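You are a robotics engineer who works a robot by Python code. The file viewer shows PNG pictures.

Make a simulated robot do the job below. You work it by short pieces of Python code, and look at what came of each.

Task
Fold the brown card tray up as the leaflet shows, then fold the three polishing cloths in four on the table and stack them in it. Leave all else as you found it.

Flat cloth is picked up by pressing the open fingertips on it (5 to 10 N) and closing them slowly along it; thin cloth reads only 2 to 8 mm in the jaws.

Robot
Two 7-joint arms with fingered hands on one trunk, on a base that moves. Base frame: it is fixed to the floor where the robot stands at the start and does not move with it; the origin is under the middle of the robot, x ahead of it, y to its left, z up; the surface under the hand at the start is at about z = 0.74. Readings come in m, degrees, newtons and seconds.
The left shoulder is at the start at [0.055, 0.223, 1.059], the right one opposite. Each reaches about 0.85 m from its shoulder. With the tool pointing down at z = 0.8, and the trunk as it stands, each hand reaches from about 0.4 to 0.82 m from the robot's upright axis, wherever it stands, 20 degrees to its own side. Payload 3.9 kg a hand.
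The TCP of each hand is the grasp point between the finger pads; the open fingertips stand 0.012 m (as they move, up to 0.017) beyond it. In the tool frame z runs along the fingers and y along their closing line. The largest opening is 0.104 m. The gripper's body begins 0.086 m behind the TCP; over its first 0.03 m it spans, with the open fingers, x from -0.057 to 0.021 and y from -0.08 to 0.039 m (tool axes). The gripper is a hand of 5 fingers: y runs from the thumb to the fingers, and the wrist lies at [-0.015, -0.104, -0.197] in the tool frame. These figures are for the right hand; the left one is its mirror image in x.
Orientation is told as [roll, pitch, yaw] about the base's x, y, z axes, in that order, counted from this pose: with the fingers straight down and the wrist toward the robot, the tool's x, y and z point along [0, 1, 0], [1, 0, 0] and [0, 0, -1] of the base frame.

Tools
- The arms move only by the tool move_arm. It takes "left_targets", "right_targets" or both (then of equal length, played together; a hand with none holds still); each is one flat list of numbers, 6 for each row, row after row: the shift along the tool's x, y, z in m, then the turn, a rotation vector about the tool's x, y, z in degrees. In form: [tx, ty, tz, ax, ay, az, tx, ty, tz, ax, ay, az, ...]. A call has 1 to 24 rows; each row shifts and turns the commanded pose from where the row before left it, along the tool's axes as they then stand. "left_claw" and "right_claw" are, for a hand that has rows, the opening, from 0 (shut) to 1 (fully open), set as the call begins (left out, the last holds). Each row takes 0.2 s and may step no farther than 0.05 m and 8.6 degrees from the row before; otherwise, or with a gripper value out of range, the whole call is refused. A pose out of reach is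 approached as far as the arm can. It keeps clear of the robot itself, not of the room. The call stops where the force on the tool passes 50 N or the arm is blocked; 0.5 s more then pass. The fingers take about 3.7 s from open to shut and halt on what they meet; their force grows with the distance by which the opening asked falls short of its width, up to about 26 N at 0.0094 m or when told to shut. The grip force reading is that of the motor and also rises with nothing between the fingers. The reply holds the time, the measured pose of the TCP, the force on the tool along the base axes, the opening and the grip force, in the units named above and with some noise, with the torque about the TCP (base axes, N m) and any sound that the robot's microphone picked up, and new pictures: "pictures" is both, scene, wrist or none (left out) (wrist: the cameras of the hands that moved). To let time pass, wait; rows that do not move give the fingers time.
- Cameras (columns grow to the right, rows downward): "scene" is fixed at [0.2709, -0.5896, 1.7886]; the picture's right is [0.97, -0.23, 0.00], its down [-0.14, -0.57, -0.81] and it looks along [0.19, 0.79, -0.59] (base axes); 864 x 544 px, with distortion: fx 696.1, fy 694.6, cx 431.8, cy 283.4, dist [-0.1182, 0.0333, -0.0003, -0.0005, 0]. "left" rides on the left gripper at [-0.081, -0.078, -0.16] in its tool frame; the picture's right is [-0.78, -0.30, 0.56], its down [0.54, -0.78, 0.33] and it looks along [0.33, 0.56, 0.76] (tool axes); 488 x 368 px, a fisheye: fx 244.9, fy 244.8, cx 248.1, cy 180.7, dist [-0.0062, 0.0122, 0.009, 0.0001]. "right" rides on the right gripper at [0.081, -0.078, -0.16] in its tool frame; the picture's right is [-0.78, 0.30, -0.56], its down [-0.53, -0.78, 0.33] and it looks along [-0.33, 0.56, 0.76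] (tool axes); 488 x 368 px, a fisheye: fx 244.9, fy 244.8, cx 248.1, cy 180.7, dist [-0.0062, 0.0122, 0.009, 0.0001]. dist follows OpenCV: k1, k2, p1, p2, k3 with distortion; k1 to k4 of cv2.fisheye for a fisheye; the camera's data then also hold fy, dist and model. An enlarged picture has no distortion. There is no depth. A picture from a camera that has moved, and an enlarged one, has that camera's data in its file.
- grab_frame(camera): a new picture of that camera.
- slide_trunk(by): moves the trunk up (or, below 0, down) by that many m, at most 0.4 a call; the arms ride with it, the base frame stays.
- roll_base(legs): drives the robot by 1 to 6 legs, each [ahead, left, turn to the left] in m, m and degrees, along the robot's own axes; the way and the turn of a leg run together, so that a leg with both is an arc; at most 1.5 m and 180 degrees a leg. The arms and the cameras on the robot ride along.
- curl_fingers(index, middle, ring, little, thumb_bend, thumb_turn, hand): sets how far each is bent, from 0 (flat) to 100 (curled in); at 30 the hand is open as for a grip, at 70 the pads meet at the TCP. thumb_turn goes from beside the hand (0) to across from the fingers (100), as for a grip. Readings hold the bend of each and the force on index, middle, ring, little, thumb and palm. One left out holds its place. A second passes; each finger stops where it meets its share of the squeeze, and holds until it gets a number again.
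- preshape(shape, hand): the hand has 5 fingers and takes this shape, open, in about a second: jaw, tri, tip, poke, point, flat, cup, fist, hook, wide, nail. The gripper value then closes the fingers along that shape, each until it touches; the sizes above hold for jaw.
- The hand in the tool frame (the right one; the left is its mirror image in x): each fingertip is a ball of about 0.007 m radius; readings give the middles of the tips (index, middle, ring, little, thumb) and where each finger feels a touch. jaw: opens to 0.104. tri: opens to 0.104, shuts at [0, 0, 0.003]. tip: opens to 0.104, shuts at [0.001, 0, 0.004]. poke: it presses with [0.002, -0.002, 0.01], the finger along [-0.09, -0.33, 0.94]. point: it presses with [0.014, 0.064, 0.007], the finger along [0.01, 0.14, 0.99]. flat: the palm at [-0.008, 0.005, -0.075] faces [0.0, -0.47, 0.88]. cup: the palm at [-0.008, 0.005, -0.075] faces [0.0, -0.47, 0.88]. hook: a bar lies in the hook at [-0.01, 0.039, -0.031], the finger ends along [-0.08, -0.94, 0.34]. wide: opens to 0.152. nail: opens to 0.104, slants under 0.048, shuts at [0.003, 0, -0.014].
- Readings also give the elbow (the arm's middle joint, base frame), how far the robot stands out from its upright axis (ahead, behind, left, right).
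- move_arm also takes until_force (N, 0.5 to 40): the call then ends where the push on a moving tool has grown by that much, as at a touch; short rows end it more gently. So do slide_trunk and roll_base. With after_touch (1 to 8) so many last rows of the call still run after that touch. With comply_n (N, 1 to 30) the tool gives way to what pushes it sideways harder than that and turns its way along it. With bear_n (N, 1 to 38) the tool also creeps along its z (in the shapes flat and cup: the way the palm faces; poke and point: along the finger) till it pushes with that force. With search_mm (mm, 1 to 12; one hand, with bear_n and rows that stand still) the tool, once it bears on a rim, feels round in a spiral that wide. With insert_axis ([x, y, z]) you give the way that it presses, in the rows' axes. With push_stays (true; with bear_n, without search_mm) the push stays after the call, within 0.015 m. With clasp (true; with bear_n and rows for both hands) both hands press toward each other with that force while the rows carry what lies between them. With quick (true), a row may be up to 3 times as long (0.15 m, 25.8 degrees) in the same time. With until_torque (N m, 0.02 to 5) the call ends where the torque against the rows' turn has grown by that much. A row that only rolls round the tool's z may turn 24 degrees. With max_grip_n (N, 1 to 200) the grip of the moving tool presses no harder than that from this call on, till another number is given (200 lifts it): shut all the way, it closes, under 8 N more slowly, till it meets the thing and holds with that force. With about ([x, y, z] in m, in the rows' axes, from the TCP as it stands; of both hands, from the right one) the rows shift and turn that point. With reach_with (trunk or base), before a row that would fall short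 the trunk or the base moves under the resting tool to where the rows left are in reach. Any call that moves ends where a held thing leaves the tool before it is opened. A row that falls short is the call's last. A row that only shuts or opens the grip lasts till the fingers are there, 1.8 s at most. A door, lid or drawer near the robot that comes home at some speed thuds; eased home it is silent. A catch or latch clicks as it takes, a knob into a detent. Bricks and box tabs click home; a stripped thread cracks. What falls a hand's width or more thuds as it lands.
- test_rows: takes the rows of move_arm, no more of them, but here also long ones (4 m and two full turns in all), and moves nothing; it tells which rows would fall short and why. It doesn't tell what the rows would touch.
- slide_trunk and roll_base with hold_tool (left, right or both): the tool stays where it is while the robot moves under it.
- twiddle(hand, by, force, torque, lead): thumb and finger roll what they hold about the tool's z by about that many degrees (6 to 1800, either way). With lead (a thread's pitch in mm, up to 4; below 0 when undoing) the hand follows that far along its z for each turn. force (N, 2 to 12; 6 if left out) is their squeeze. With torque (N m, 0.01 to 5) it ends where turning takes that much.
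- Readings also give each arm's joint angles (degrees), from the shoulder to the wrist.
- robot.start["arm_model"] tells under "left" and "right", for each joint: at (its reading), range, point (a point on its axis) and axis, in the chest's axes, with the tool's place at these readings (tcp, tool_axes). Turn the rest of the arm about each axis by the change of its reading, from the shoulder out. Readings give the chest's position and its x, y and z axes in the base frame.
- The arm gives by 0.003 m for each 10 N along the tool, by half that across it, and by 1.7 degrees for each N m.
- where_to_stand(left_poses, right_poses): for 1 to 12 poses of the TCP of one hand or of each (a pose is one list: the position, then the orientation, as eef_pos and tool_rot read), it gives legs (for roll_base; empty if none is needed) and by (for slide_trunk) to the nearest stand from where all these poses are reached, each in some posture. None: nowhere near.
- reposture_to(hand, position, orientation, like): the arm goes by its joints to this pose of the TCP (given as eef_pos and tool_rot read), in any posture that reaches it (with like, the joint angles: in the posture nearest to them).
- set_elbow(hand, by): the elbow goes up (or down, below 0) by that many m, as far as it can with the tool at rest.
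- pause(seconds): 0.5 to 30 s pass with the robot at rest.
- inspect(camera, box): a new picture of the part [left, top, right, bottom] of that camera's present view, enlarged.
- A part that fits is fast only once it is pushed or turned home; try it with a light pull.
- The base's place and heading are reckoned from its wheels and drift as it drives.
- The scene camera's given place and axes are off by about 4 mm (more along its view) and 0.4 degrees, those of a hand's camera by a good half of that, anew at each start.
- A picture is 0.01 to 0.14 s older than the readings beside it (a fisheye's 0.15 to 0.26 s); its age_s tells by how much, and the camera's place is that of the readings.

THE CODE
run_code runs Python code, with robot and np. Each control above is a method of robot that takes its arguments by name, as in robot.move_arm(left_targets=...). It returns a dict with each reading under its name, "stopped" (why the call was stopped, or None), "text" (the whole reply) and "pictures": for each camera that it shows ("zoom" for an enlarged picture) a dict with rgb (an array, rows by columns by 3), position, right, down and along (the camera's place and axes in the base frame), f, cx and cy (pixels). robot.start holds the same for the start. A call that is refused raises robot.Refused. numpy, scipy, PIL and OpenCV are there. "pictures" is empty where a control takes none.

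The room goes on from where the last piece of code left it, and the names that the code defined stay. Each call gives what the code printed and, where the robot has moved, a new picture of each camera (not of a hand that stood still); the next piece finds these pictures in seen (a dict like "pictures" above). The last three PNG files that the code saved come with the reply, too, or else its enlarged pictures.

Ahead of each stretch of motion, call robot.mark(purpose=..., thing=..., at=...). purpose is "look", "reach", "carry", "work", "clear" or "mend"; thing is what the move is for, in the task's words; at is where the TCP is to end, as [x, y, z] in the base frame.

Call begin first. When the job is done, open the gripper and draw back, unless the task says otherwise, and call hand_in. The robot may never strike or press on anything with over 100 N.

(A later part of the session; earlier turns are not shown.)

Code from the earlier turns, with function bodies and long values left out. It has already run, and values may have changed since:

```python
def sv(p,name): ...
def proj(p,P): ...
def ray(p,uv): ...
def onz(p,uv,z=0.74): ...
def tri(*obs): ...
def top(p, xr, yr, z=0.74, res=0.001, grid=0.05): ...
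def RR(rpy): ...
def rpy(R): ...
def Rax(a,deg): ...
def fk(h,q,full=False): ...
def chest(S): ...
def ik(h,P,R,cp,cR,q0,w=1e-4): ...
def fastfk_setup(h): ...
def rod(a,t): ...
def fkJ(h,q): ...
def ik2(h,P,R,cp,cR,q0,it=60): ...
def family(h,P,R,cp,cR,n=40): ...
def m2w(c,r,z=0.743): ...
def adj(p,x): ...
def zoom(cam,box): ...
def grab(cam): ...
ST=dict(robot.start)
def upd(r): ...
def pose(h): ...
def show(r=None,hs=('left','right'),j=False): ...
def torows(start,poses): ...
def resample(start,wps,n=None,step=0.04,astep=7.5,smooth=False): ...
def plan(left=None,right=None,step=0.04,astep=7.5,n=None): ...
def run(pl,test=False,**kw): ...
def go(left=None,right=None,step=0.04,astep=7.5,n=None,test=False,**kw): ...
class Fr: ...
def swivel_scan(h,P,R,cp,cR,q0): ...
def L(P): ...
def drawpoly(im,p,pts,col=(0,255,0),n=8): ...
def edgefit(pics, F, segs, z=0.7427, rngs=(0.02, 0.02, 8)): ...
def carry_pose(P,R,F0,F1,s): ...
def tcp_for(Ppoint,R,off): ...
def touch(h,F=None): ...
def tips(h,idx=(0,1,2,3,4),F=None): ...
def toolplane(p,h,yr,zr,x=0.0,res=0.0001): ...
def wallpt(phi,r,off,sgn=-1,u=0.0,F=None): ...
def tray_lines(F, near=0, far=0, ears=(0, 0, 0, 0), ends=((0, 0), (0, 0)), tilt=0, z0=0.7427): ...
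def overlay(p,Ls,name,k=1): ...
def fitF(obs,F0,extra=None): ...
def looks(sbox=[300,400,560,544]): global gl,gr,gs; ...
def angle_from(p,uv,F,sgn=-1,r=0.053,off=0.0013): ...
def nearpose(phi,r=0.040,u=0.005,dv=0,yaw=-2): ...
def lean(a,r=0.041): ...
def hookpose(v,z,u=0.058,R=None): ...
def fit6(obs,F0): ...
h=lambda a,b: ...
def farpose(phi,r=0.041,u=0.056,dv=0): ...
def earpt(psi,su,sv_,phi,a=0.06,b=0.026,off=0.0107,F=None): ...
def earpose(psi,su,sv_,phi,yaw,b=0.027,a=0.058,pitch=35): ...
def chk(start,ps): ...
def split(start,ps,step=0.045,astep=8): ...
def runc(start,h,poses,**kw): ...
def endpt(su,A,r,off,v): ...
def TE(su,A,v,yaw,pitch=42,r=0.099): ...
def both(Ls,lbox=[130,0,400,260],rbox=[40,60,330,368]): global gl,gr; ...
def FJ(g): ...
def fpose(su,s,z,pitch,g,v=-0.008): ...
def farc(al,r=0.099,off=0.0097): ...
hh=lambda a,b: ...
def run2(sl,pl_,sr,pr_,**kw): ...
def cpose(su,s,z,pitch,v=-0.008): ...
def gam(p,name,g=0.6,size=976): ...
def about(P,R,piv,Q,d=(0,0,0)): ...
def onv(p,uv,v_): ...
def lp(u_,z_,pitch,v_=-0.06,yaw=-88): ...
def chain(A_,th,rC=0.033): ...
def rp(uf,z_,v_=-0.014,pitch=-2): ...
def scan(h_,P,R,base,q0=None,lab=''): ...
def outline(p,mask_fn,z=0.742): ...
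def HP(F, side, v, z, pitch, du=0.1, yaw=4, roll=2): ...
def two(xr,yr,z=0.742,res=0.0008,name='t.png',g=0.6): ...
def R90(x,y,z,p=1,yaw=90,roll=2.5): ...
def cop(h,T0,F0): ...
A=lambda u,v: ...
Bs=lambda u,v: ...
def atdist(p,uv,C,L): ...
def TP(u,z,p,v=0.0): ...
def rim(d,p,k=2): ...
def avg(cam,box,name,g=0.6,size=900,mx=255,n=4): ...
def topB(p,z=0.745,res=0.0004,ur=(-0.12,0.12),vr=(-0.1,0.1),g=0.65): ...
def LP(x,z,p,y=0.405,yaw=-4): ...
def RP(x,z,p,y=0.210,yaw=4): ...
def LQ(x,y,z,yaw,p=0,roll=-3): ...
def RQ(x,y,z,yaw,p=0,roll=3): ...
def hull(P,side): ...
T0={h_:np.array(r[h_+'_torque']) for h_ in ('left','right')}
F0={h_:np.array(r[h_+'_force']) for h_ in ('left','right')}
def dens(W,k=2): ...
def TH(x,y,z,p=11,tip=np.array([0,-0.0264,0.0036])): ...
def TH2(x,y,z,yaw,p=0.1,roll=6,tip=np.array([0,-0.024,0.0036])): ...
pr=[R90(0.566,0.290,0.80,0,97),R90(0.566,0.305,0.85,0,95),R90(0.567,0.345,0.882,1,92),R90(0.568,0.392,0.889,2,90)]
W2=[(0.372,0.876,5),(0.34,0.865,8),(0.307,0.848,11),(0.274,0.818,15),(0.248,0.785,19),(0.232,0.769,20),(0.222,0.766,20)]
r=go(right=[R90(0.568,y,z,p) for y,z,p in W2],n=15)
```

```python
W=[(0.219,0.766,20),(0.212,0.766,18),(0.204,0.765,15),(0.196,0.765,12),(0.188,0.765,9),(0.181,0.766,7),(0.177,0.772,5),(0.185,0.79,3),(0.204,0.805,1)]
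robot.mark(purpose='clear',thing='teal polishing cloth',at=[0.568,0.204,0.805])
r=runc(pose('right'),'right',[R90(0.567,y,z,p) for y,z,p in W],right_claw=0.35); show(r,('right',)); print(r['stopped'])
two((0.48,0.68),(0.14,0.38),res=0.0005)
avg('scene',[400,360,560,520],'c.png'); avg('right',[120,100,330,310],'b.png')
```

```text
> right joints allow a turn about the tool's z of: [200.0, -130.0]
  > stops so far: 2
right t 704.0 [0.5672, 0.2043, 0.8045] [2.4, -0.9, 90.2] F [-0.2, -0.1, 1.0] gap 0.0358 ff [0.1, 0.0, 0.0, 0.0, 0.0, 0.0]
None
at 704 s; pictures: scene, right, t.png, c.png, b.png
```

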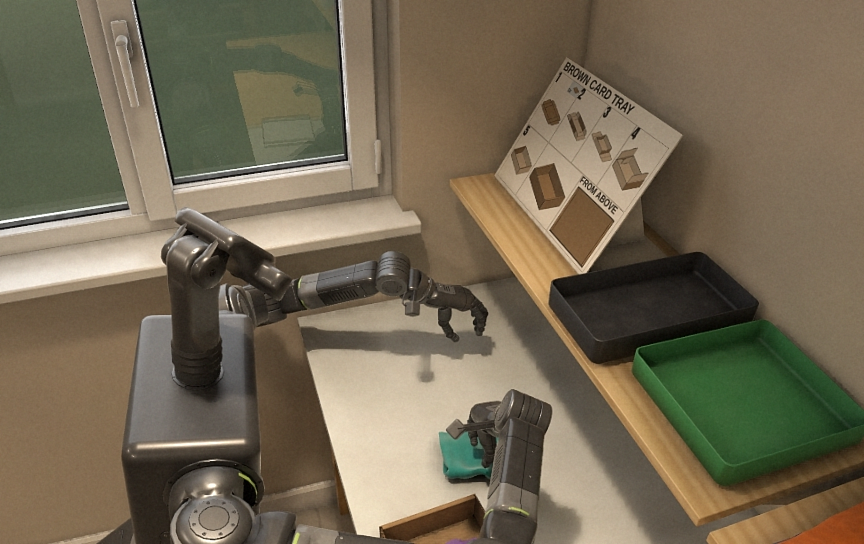

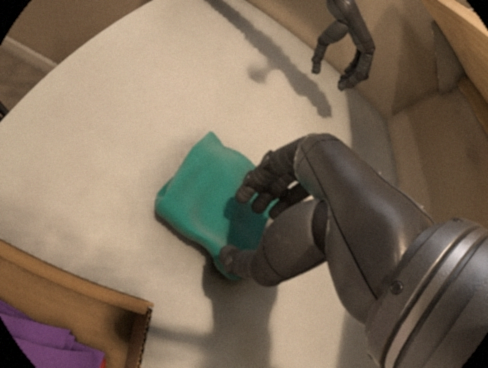

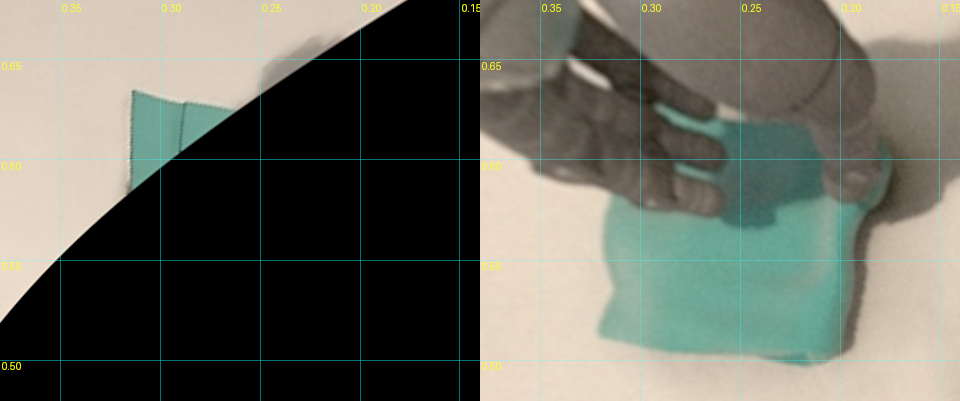

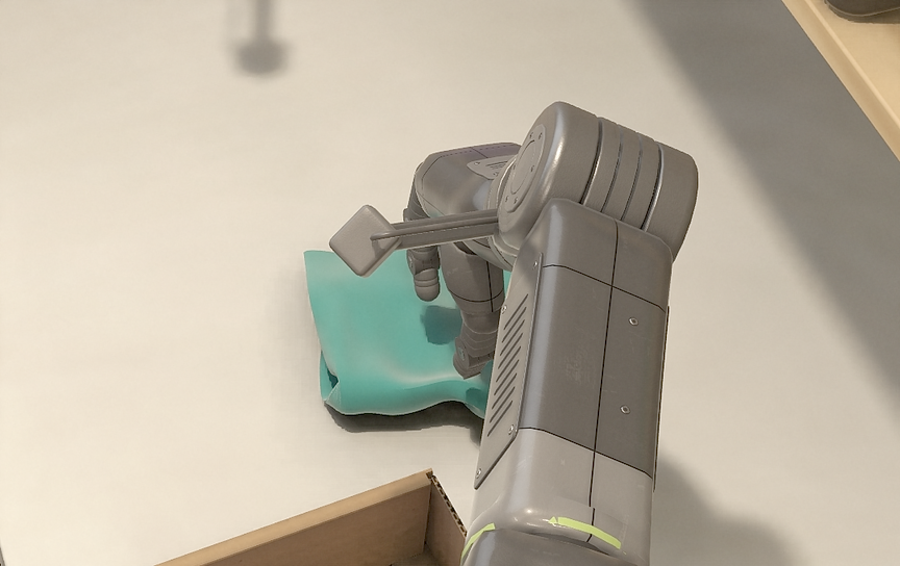

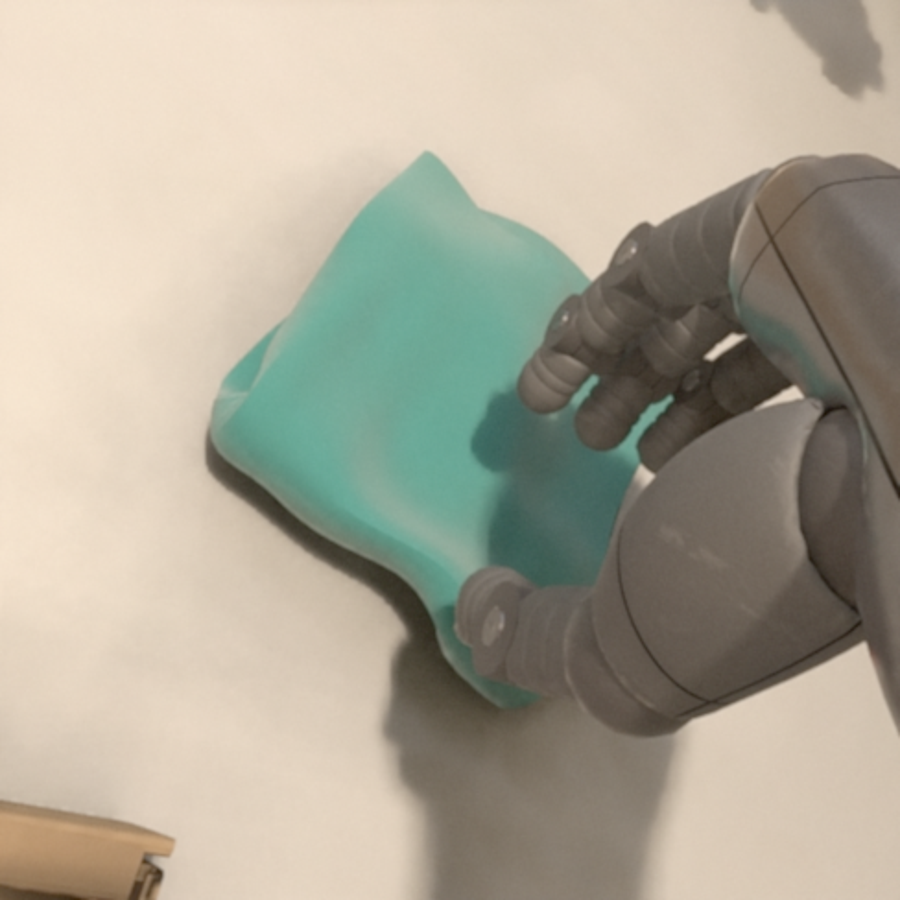

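```python
avg('scene',[432,420,492,490],'a.png',g=0.5)
avg('left',[428,150,488,260],'b.png',g=0.5)
avg('right',[140,125,250,235],'c.png',g=0.5)
pR=grab('right'); pS=grab('scene')
print('near-left top corner',tri((pR,(211,131)),(pS,(439.5,432))))
print('near fold',tri((pR,(155,207)),(pS,(443,474))))
```

```text
near-left top corner (array([0.511 , 0.3014, 0.7664]), [np.float64(0.0012639424880271522), np.float64(0.001263942488027174)])
near fold (array([0.4957, 0.195 , 0.7726]), [np.float64(0.005443276038730861), np.float64(0.0054432760387308566)])
at 704 s; pictures: a.png, b.png, c.png
```

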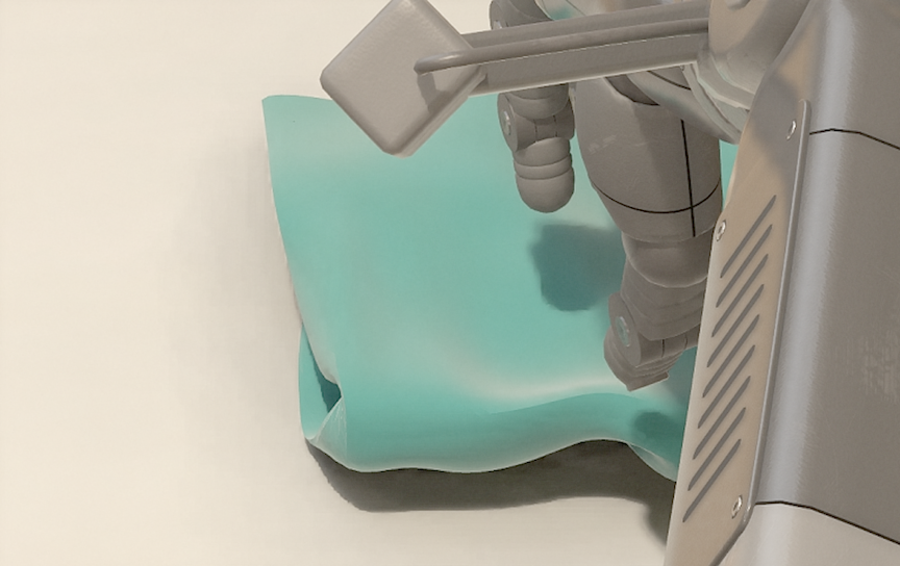

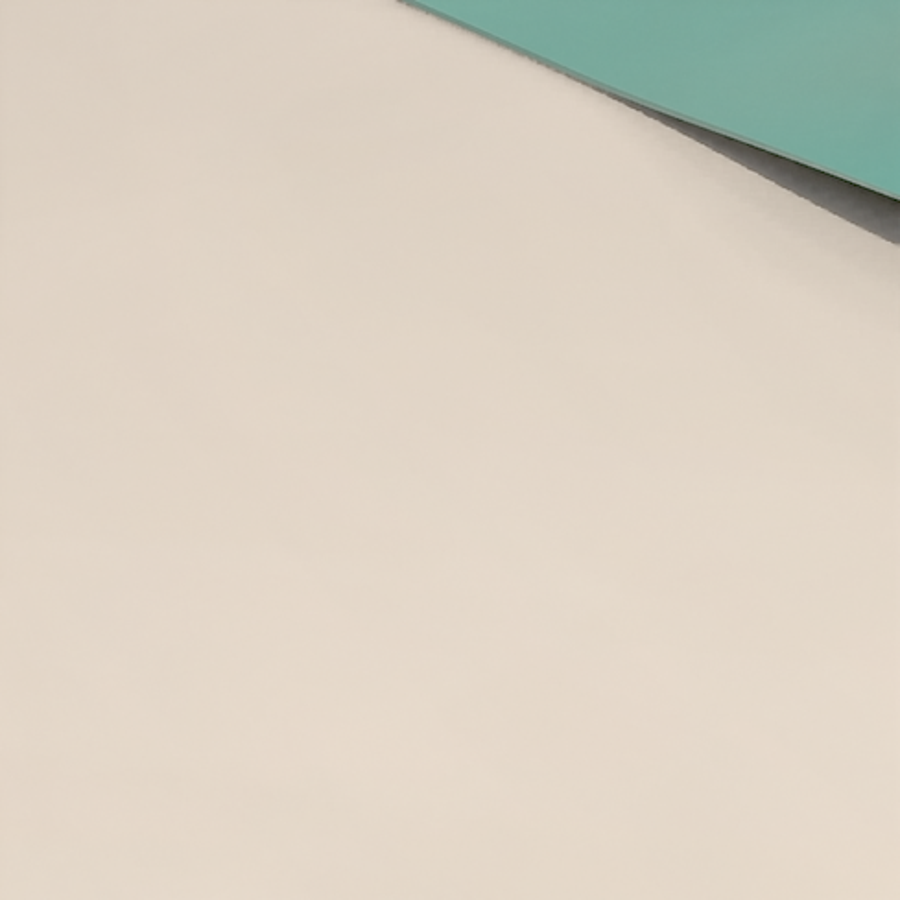

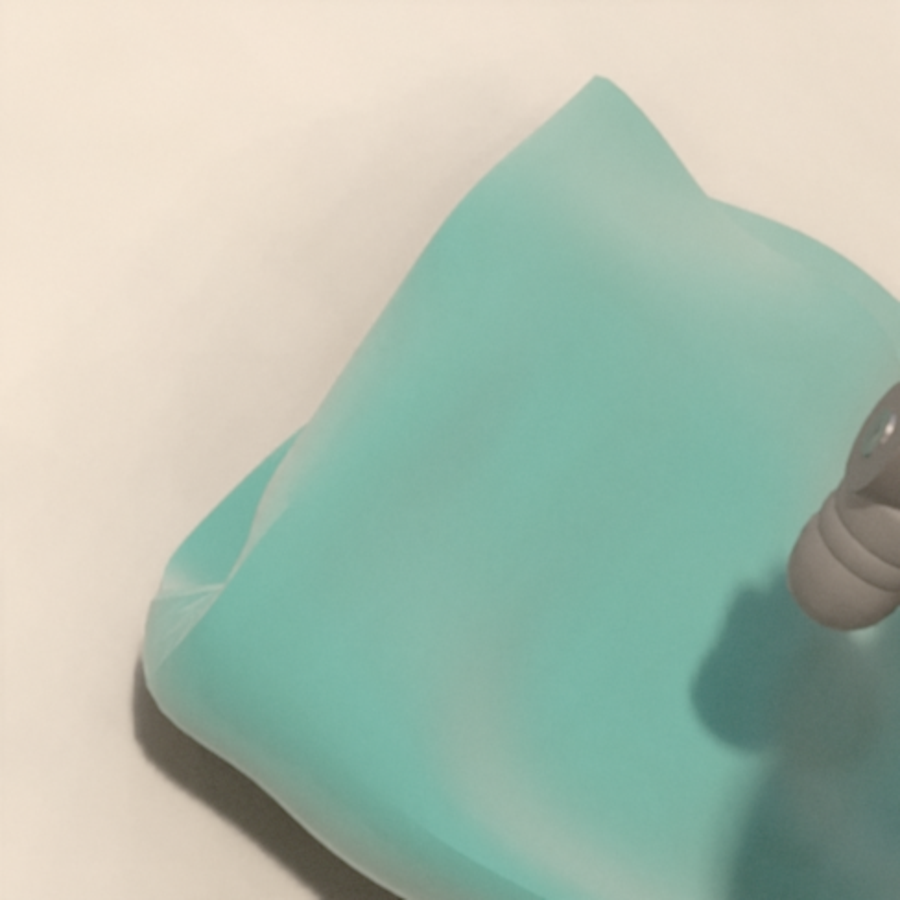

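```python
robot.mark(purpose='reach',thing='teal polishing cloth',at=[0.561,0.204,0.756])
r=go(right=[R90(0.562,0.2035,0.78,2.2),R90(0.561,0.2035,0.760,2.2)],n=4); show(r,('right',))
T0['right']=np.array(r['right_torque']); F0['right']=np.array(r['right_force'])
r=robot.move_arm(right_targets=[0]*30,bear_n=5); upd(r); show(r,('right',))
print(cop('right',T0['right'],F0['right']))
P,Rm=pose('right'); print(np.round(P+np.array(ST['right_fingertips'])@Rm.T,4))
avg('right',[140,110,330,320],'b.png'); two((0.48,0.68),(0.14,0.38),res=0.0005,z=0.746)
```

```text
> right joints allow a turn about the tool's z of: [200.0, -130.0]
  > stops so far: 2
right t 705.1 [0.5605, 0.2041, 0.7599] [2.6, -2.2, 90.2] F [-0.6, 0.1, 1.0] gap 0.0358 ff [0.0, 0.1, 0.0, 0.0, 0.0, 0.0]
  > right joints allow a turn about the tool's z of: [200.0, -130.0]
  > stops so far: 2
right t 706.3 [0.5603, 0.2043, 0.7558] [2.6, -2.2, 90.1] F [-0.3, 0.2, 2.0] gap 0.0362 ff [0.0, 0.0, 0.1, 0.0, 0.1, 0.1]
(np.float64(1.0), 'cop x,y', array([ 0., -0.]))
[[0.5542 0.2297 0.7524]
 [0.5719 0.2293 0.752 ]
 [0.5886 0.2308 0.7555]
 [0.6043 0.2321 0.7674]
 [0.5603 0.1784 0.7517]]
at 706 s; pictures: scene, right, b.png, t.png
```

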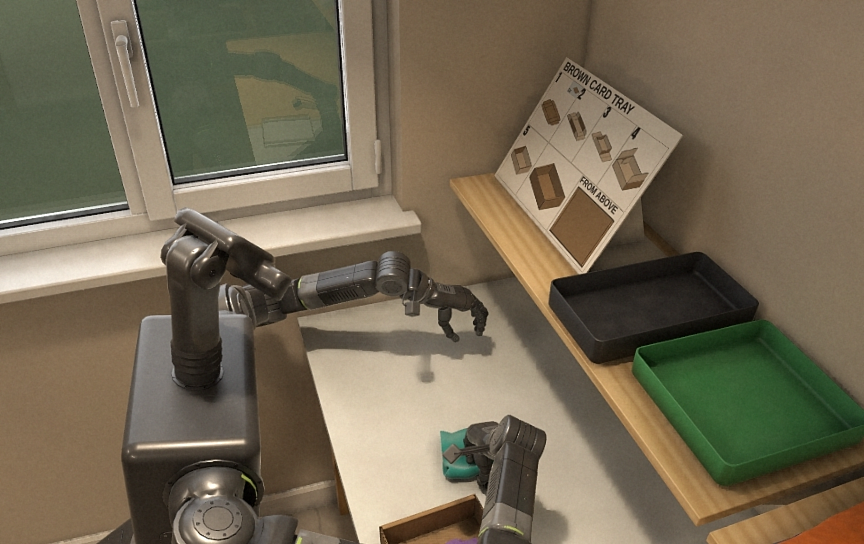

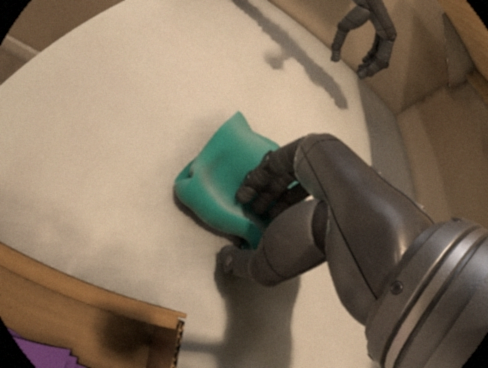

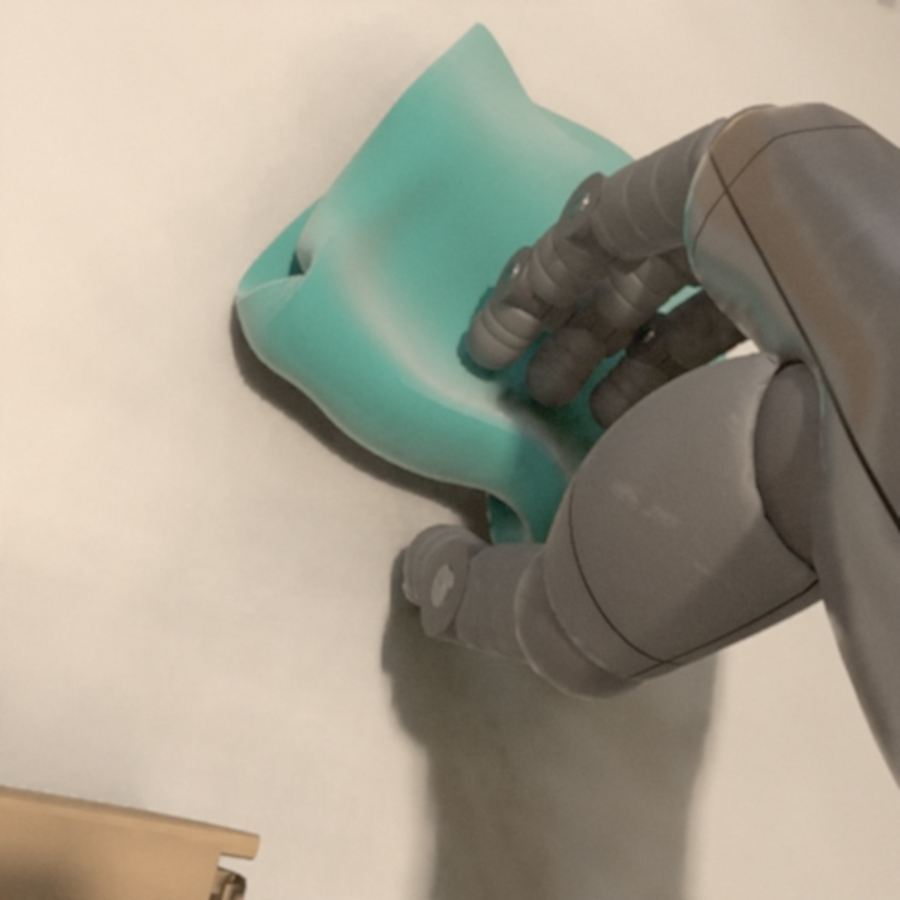

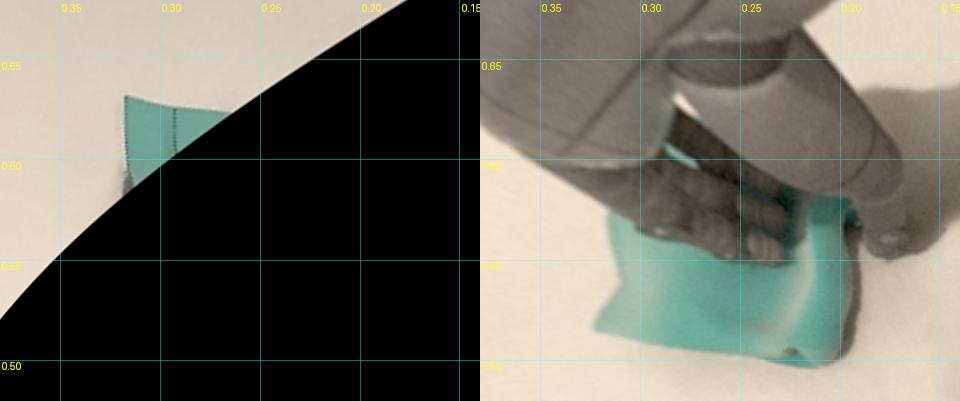

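```python
r=robot.move_arm(right_targets=[0]*18,bear_n=5); upd(r); show(r,('right',))
print(cop('right',T0['right'],F0['right']))
r=robot.move_arm(right_targets=[0]*54,bear_n=4.5,right_claw=0); upd(r); show(r,('right',)); print(r['stopped'])
print(np.round(ST['right_fingertips'],4).tolist())
avg('right',[140,110,330,320],'b.png'); avg('scene',[420,405,520,505],'a.png'); two((0.48,0.68),(0.14,0.38),res=0.0005,z=0.746)
```

```text
> right joints allow a turn about the tool's z of: [200.0, -130.0]
  > stops so far: 2
right t 707.2 [0.5603, 0.2047, 0.7551] [2.5, -2.4, 90.1] F [-0.1, 0.2, 3.8] gap 0.037 ff [0.0, 0.0, 0.0, 0.0, 0.0, 0.1]
(np.float64(2.8), 'cop x,y', array([-0.0107,  0.0142]))
  > right joints allow a turn about the tool's z of: [200.0, -130.0]
  > stops so far: 2
right t 710.9 [0.5607, 0.2049, 0.7556] [2.6, -2.3, 90.2] F [-0.8, 0.0, 4.4] gap 0.0 ff [0.0, 0.0, 0.0, 0.0, 0.0, 0.0]
None
[[0.0059, 0.0037, 0.0036], [-0.011, 0.0047, 0.0039], [-0.0273, 0.0, -0.0007], [-0.0427, 0.0004, -0.0122], [0.0008, -0.0107, 0.0032]]
at 711 s; pictures: scene, right, b.png, a.png, t.png
```

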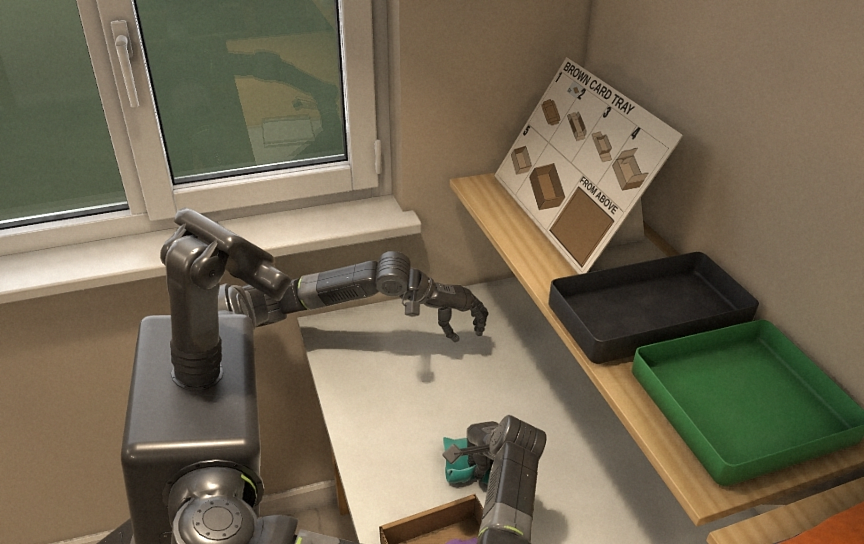

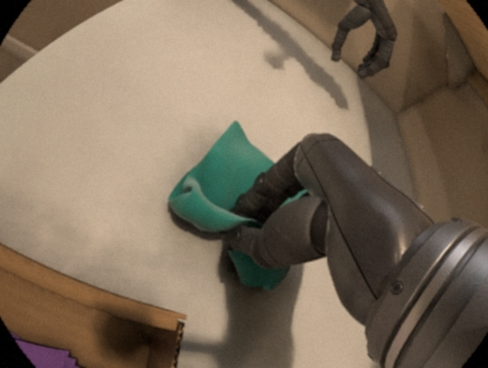

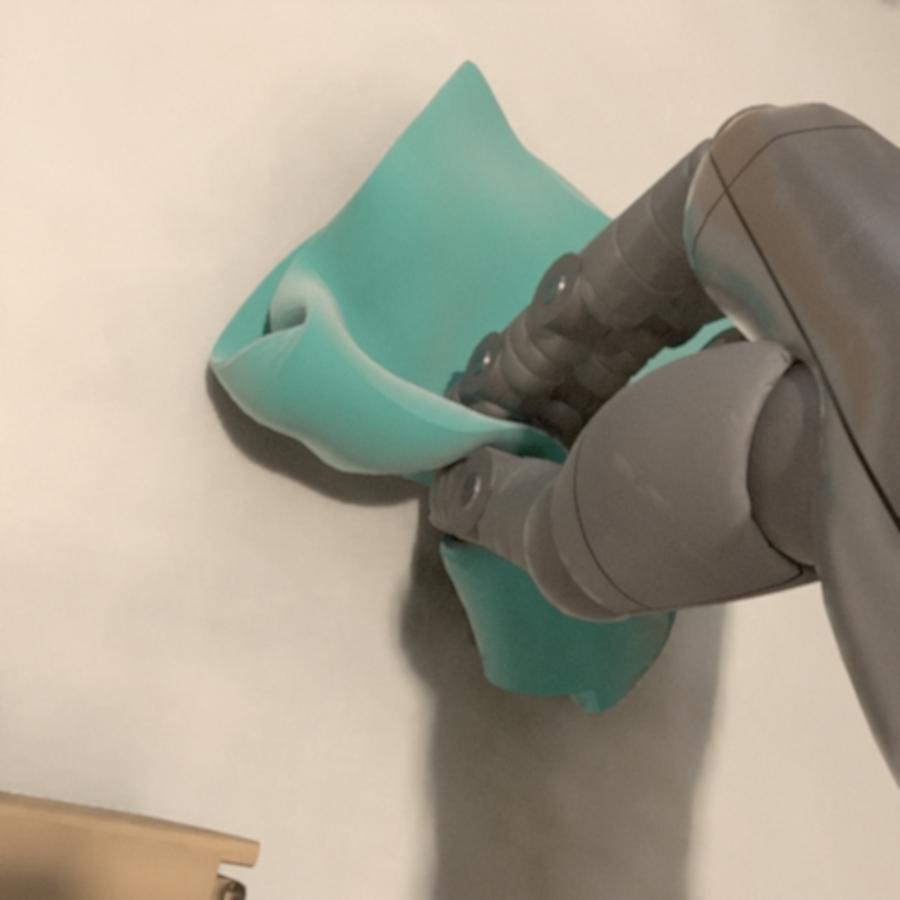

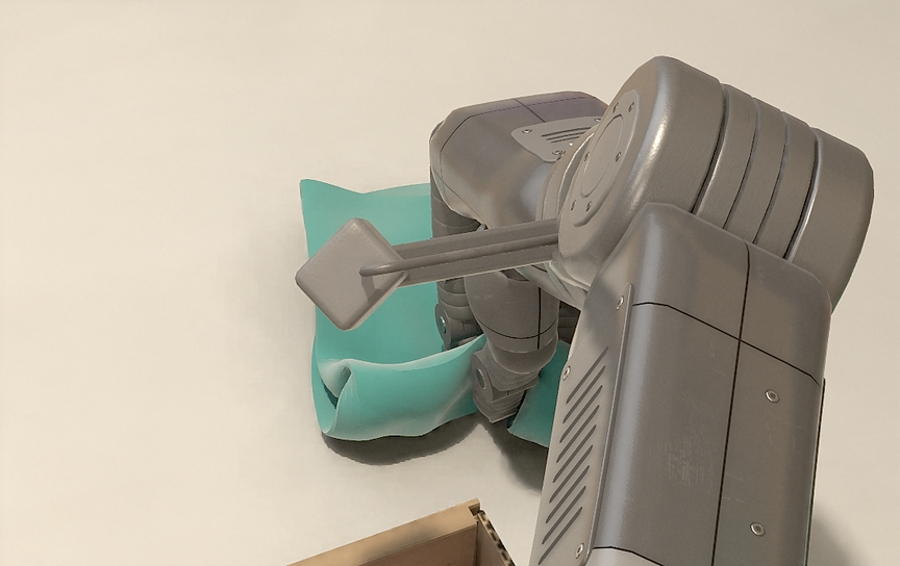

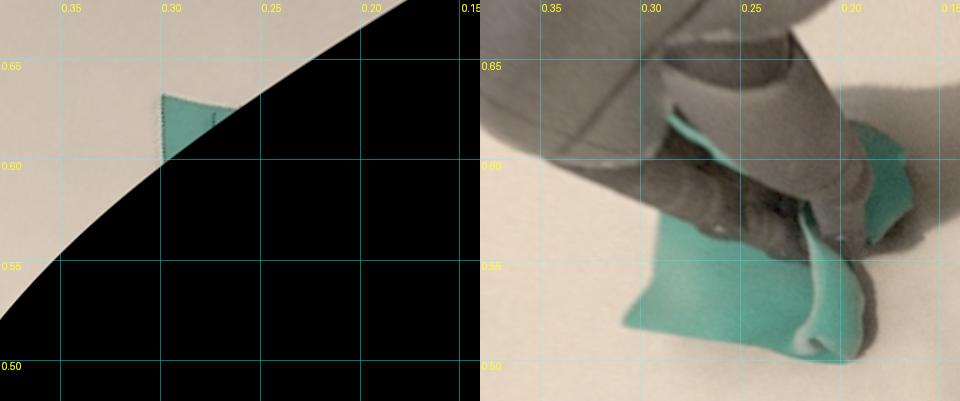

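```python
pr=[R90(0.56,0.207,0.80,2),R90(0.553,0.21,0.855,1),R90(0.535,0.208,0.897,0,92)]
robot.mark(purpose='carry',thing='teal polishing cloth',at=[0.535,0.208,0.895])
r=go(right=pr,n=8); show(r,('right',)); print(r['stopped'])
avg('scene',[420,400,540,510],'a.png',g=0.5); avg('right',[120,150,310,340],'b.png',g=0.5); avg('left',[408,30,488,180],'c.png')
```

```text
> right joints allow a turn about the tool's z of: [200.0, -140.0]
  > stops so far: 2
right t 713.1 [0.5343, 0.2074, 0.8954] [2.6, 0.0, 91.6] F [-0.5, 0.1, 0.3] gap 0.0 ff [0.1, 0.0, 0.1, 0.0, 0.0, 0.0]
None
at 715 s; pictures: scene, right, a.png, b.png, c.png
```

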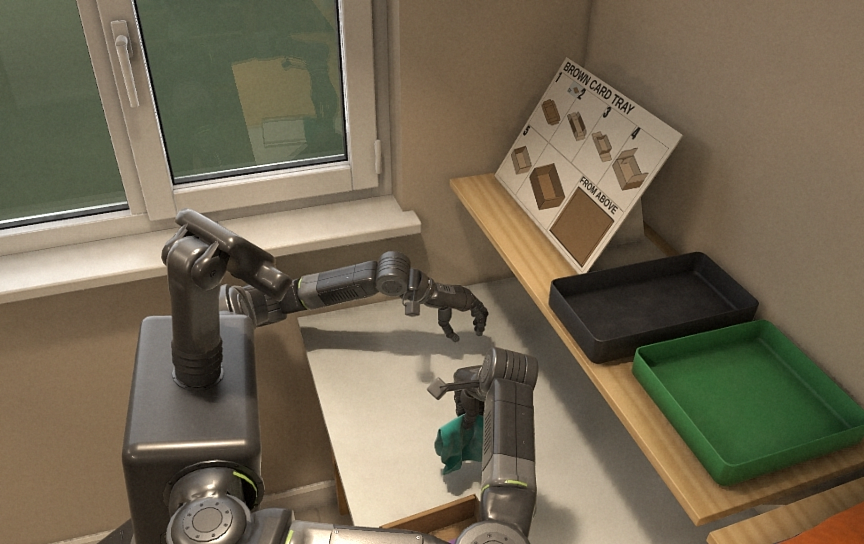

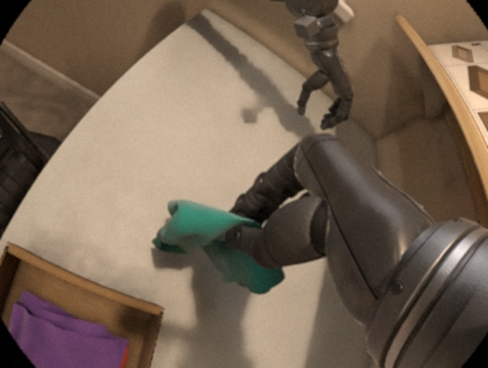

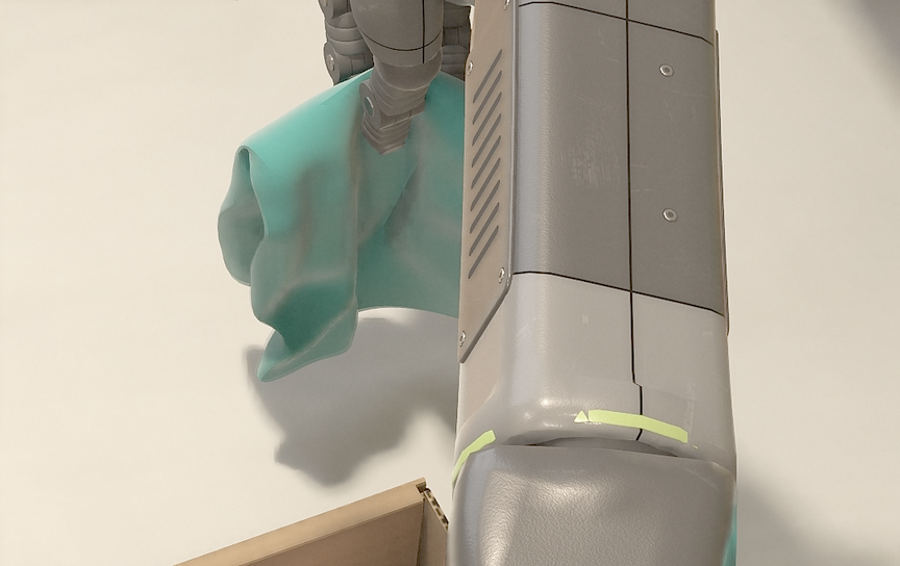

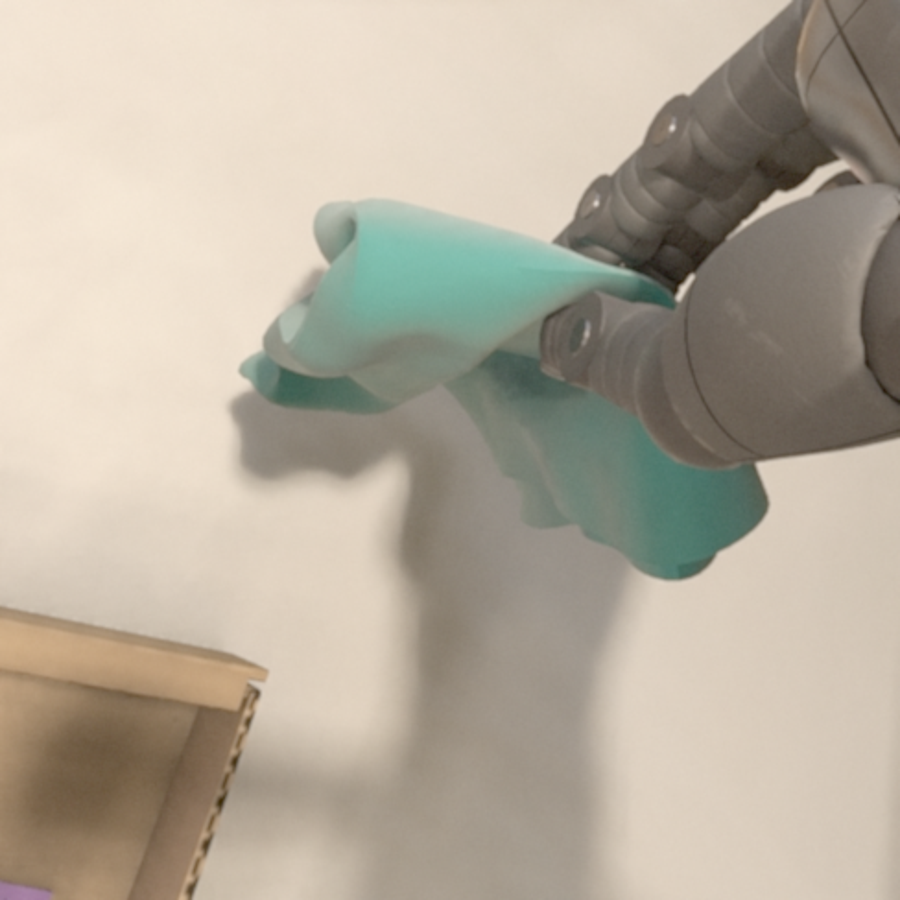

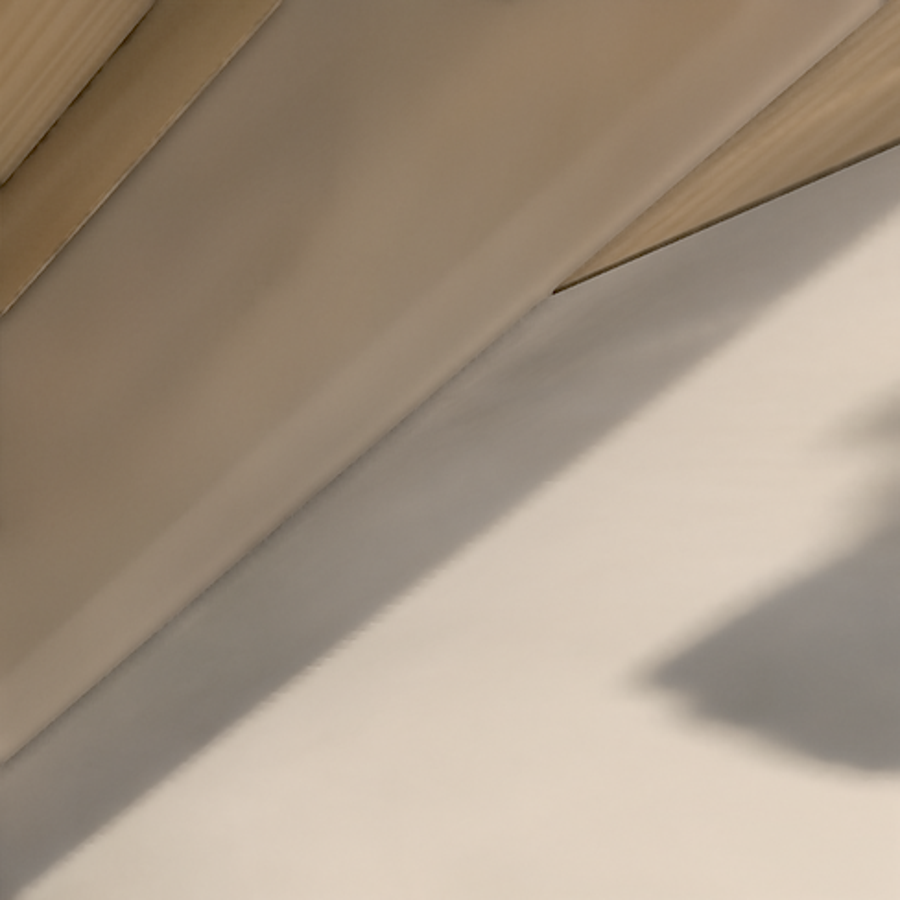

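```python
W=[(0.540,0.216,0.874,-1),(0.548,0.245,0.857,-4),(0.556,0.28,0.836,-8),(0.563,0.315,0.804,-11),(0.567,0.34,0.778,-14),(0.568,0.353,0.766,-15)]
robot.mark(purpose='mend',thing='teal polishing cloth',at=[0.568,0.353,0.766])
r=go(right=[R90(x,y,z,p) for x,y,z,p in W],n=13); show(r,('right',)); print(r['stopped'])
two((0.48,0.68),(0.19,0.43),res=0.0005,z=0.746)
avg('scene',[400,350,560,500],'c.png'); avg('right',[110,150,328,368],'b.png',g=0.5)
```

```text
> right joints allow a turn about the tool's z of: [80.0, -10.0]
  > stops so far: 2
right t 717.6 [0.5679, 0.3538, 0.7655] [2.3, 15.0, 90.2] F [-0.8, 0.1, 0.9] gap 0.0 ff [0.0, 0.0, 0.0, 0.1, 0.1, 0.1]
None
at 718 s; pictures: scene, right, t.png, c.png, b.png
```

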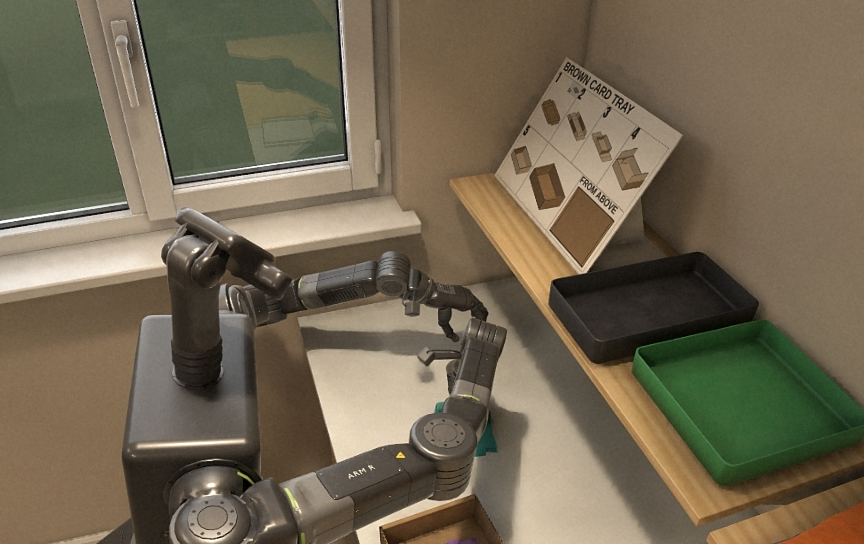

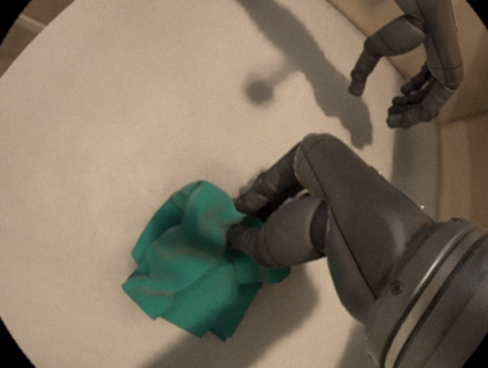

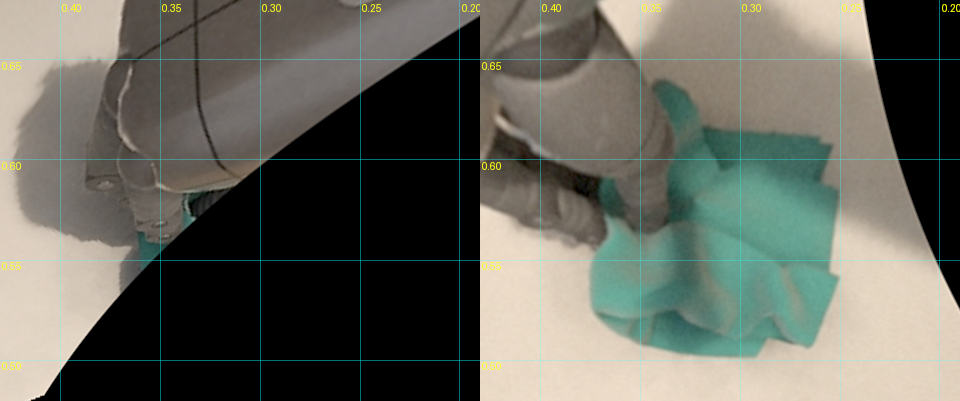

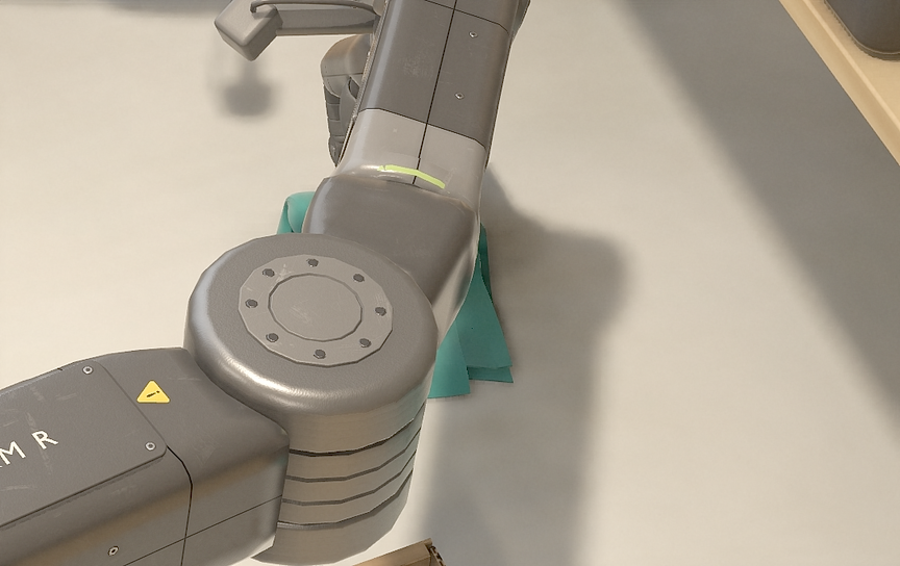

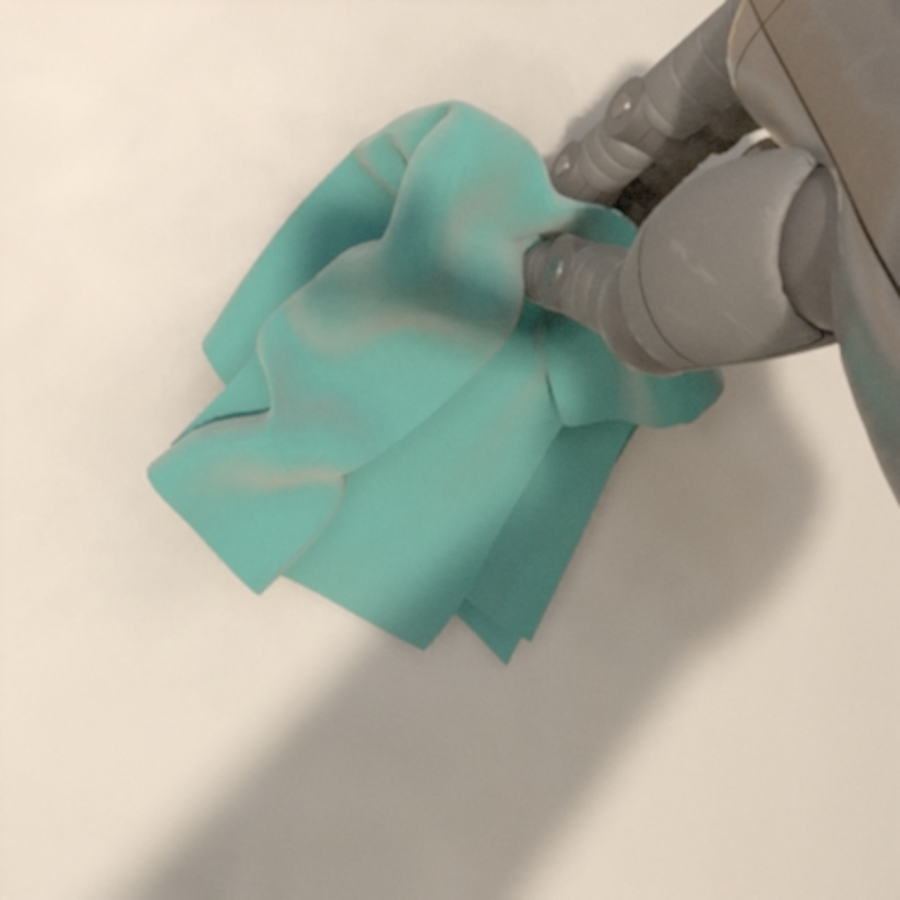

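```python
W=[(0.357,0.766,-15),(0.364,0.765,-13),(0.372,0.765,-10),(0.380,0.765,-7),(0.388,0.765,-4),(0.395,0.767,-2),(0.398,0.774,0),(0.388,0.79,0),(0.365,0.805,0)]
robot.mark(purpose='clear',thing='teal polishing cloth',at=[0.568,0.365,0.805])
r=runc(pose('right'),'right',[R90(0.568,y,z,p) for y,z,p in W],right_claw=0.38); show(r,('right',)); print(r['stopped'])
two((0.48,0.68),(0.19,0.43),res=0.0005,z=0.748)
avg('scene',[400,350,560,500],'c.png'); avg('right',[110,150,328,368],'b.png',g=0.5)
```

```text
> right joints allow a turn about the tool's z of: [100.0, -30.0]
  > stops so far: 2
right t 720.0 [0.5689, 0.3647, 0.8056] [2.3, 0.1, 89.9] F [-0.2, -0.1, 0.7] gap 0.0385 ff [0.1, 0.0, 0.0, 0.0, 0.0, 0.0]
None
at 720 s; pictures: scene, right, t.png, c.png, b.png
```

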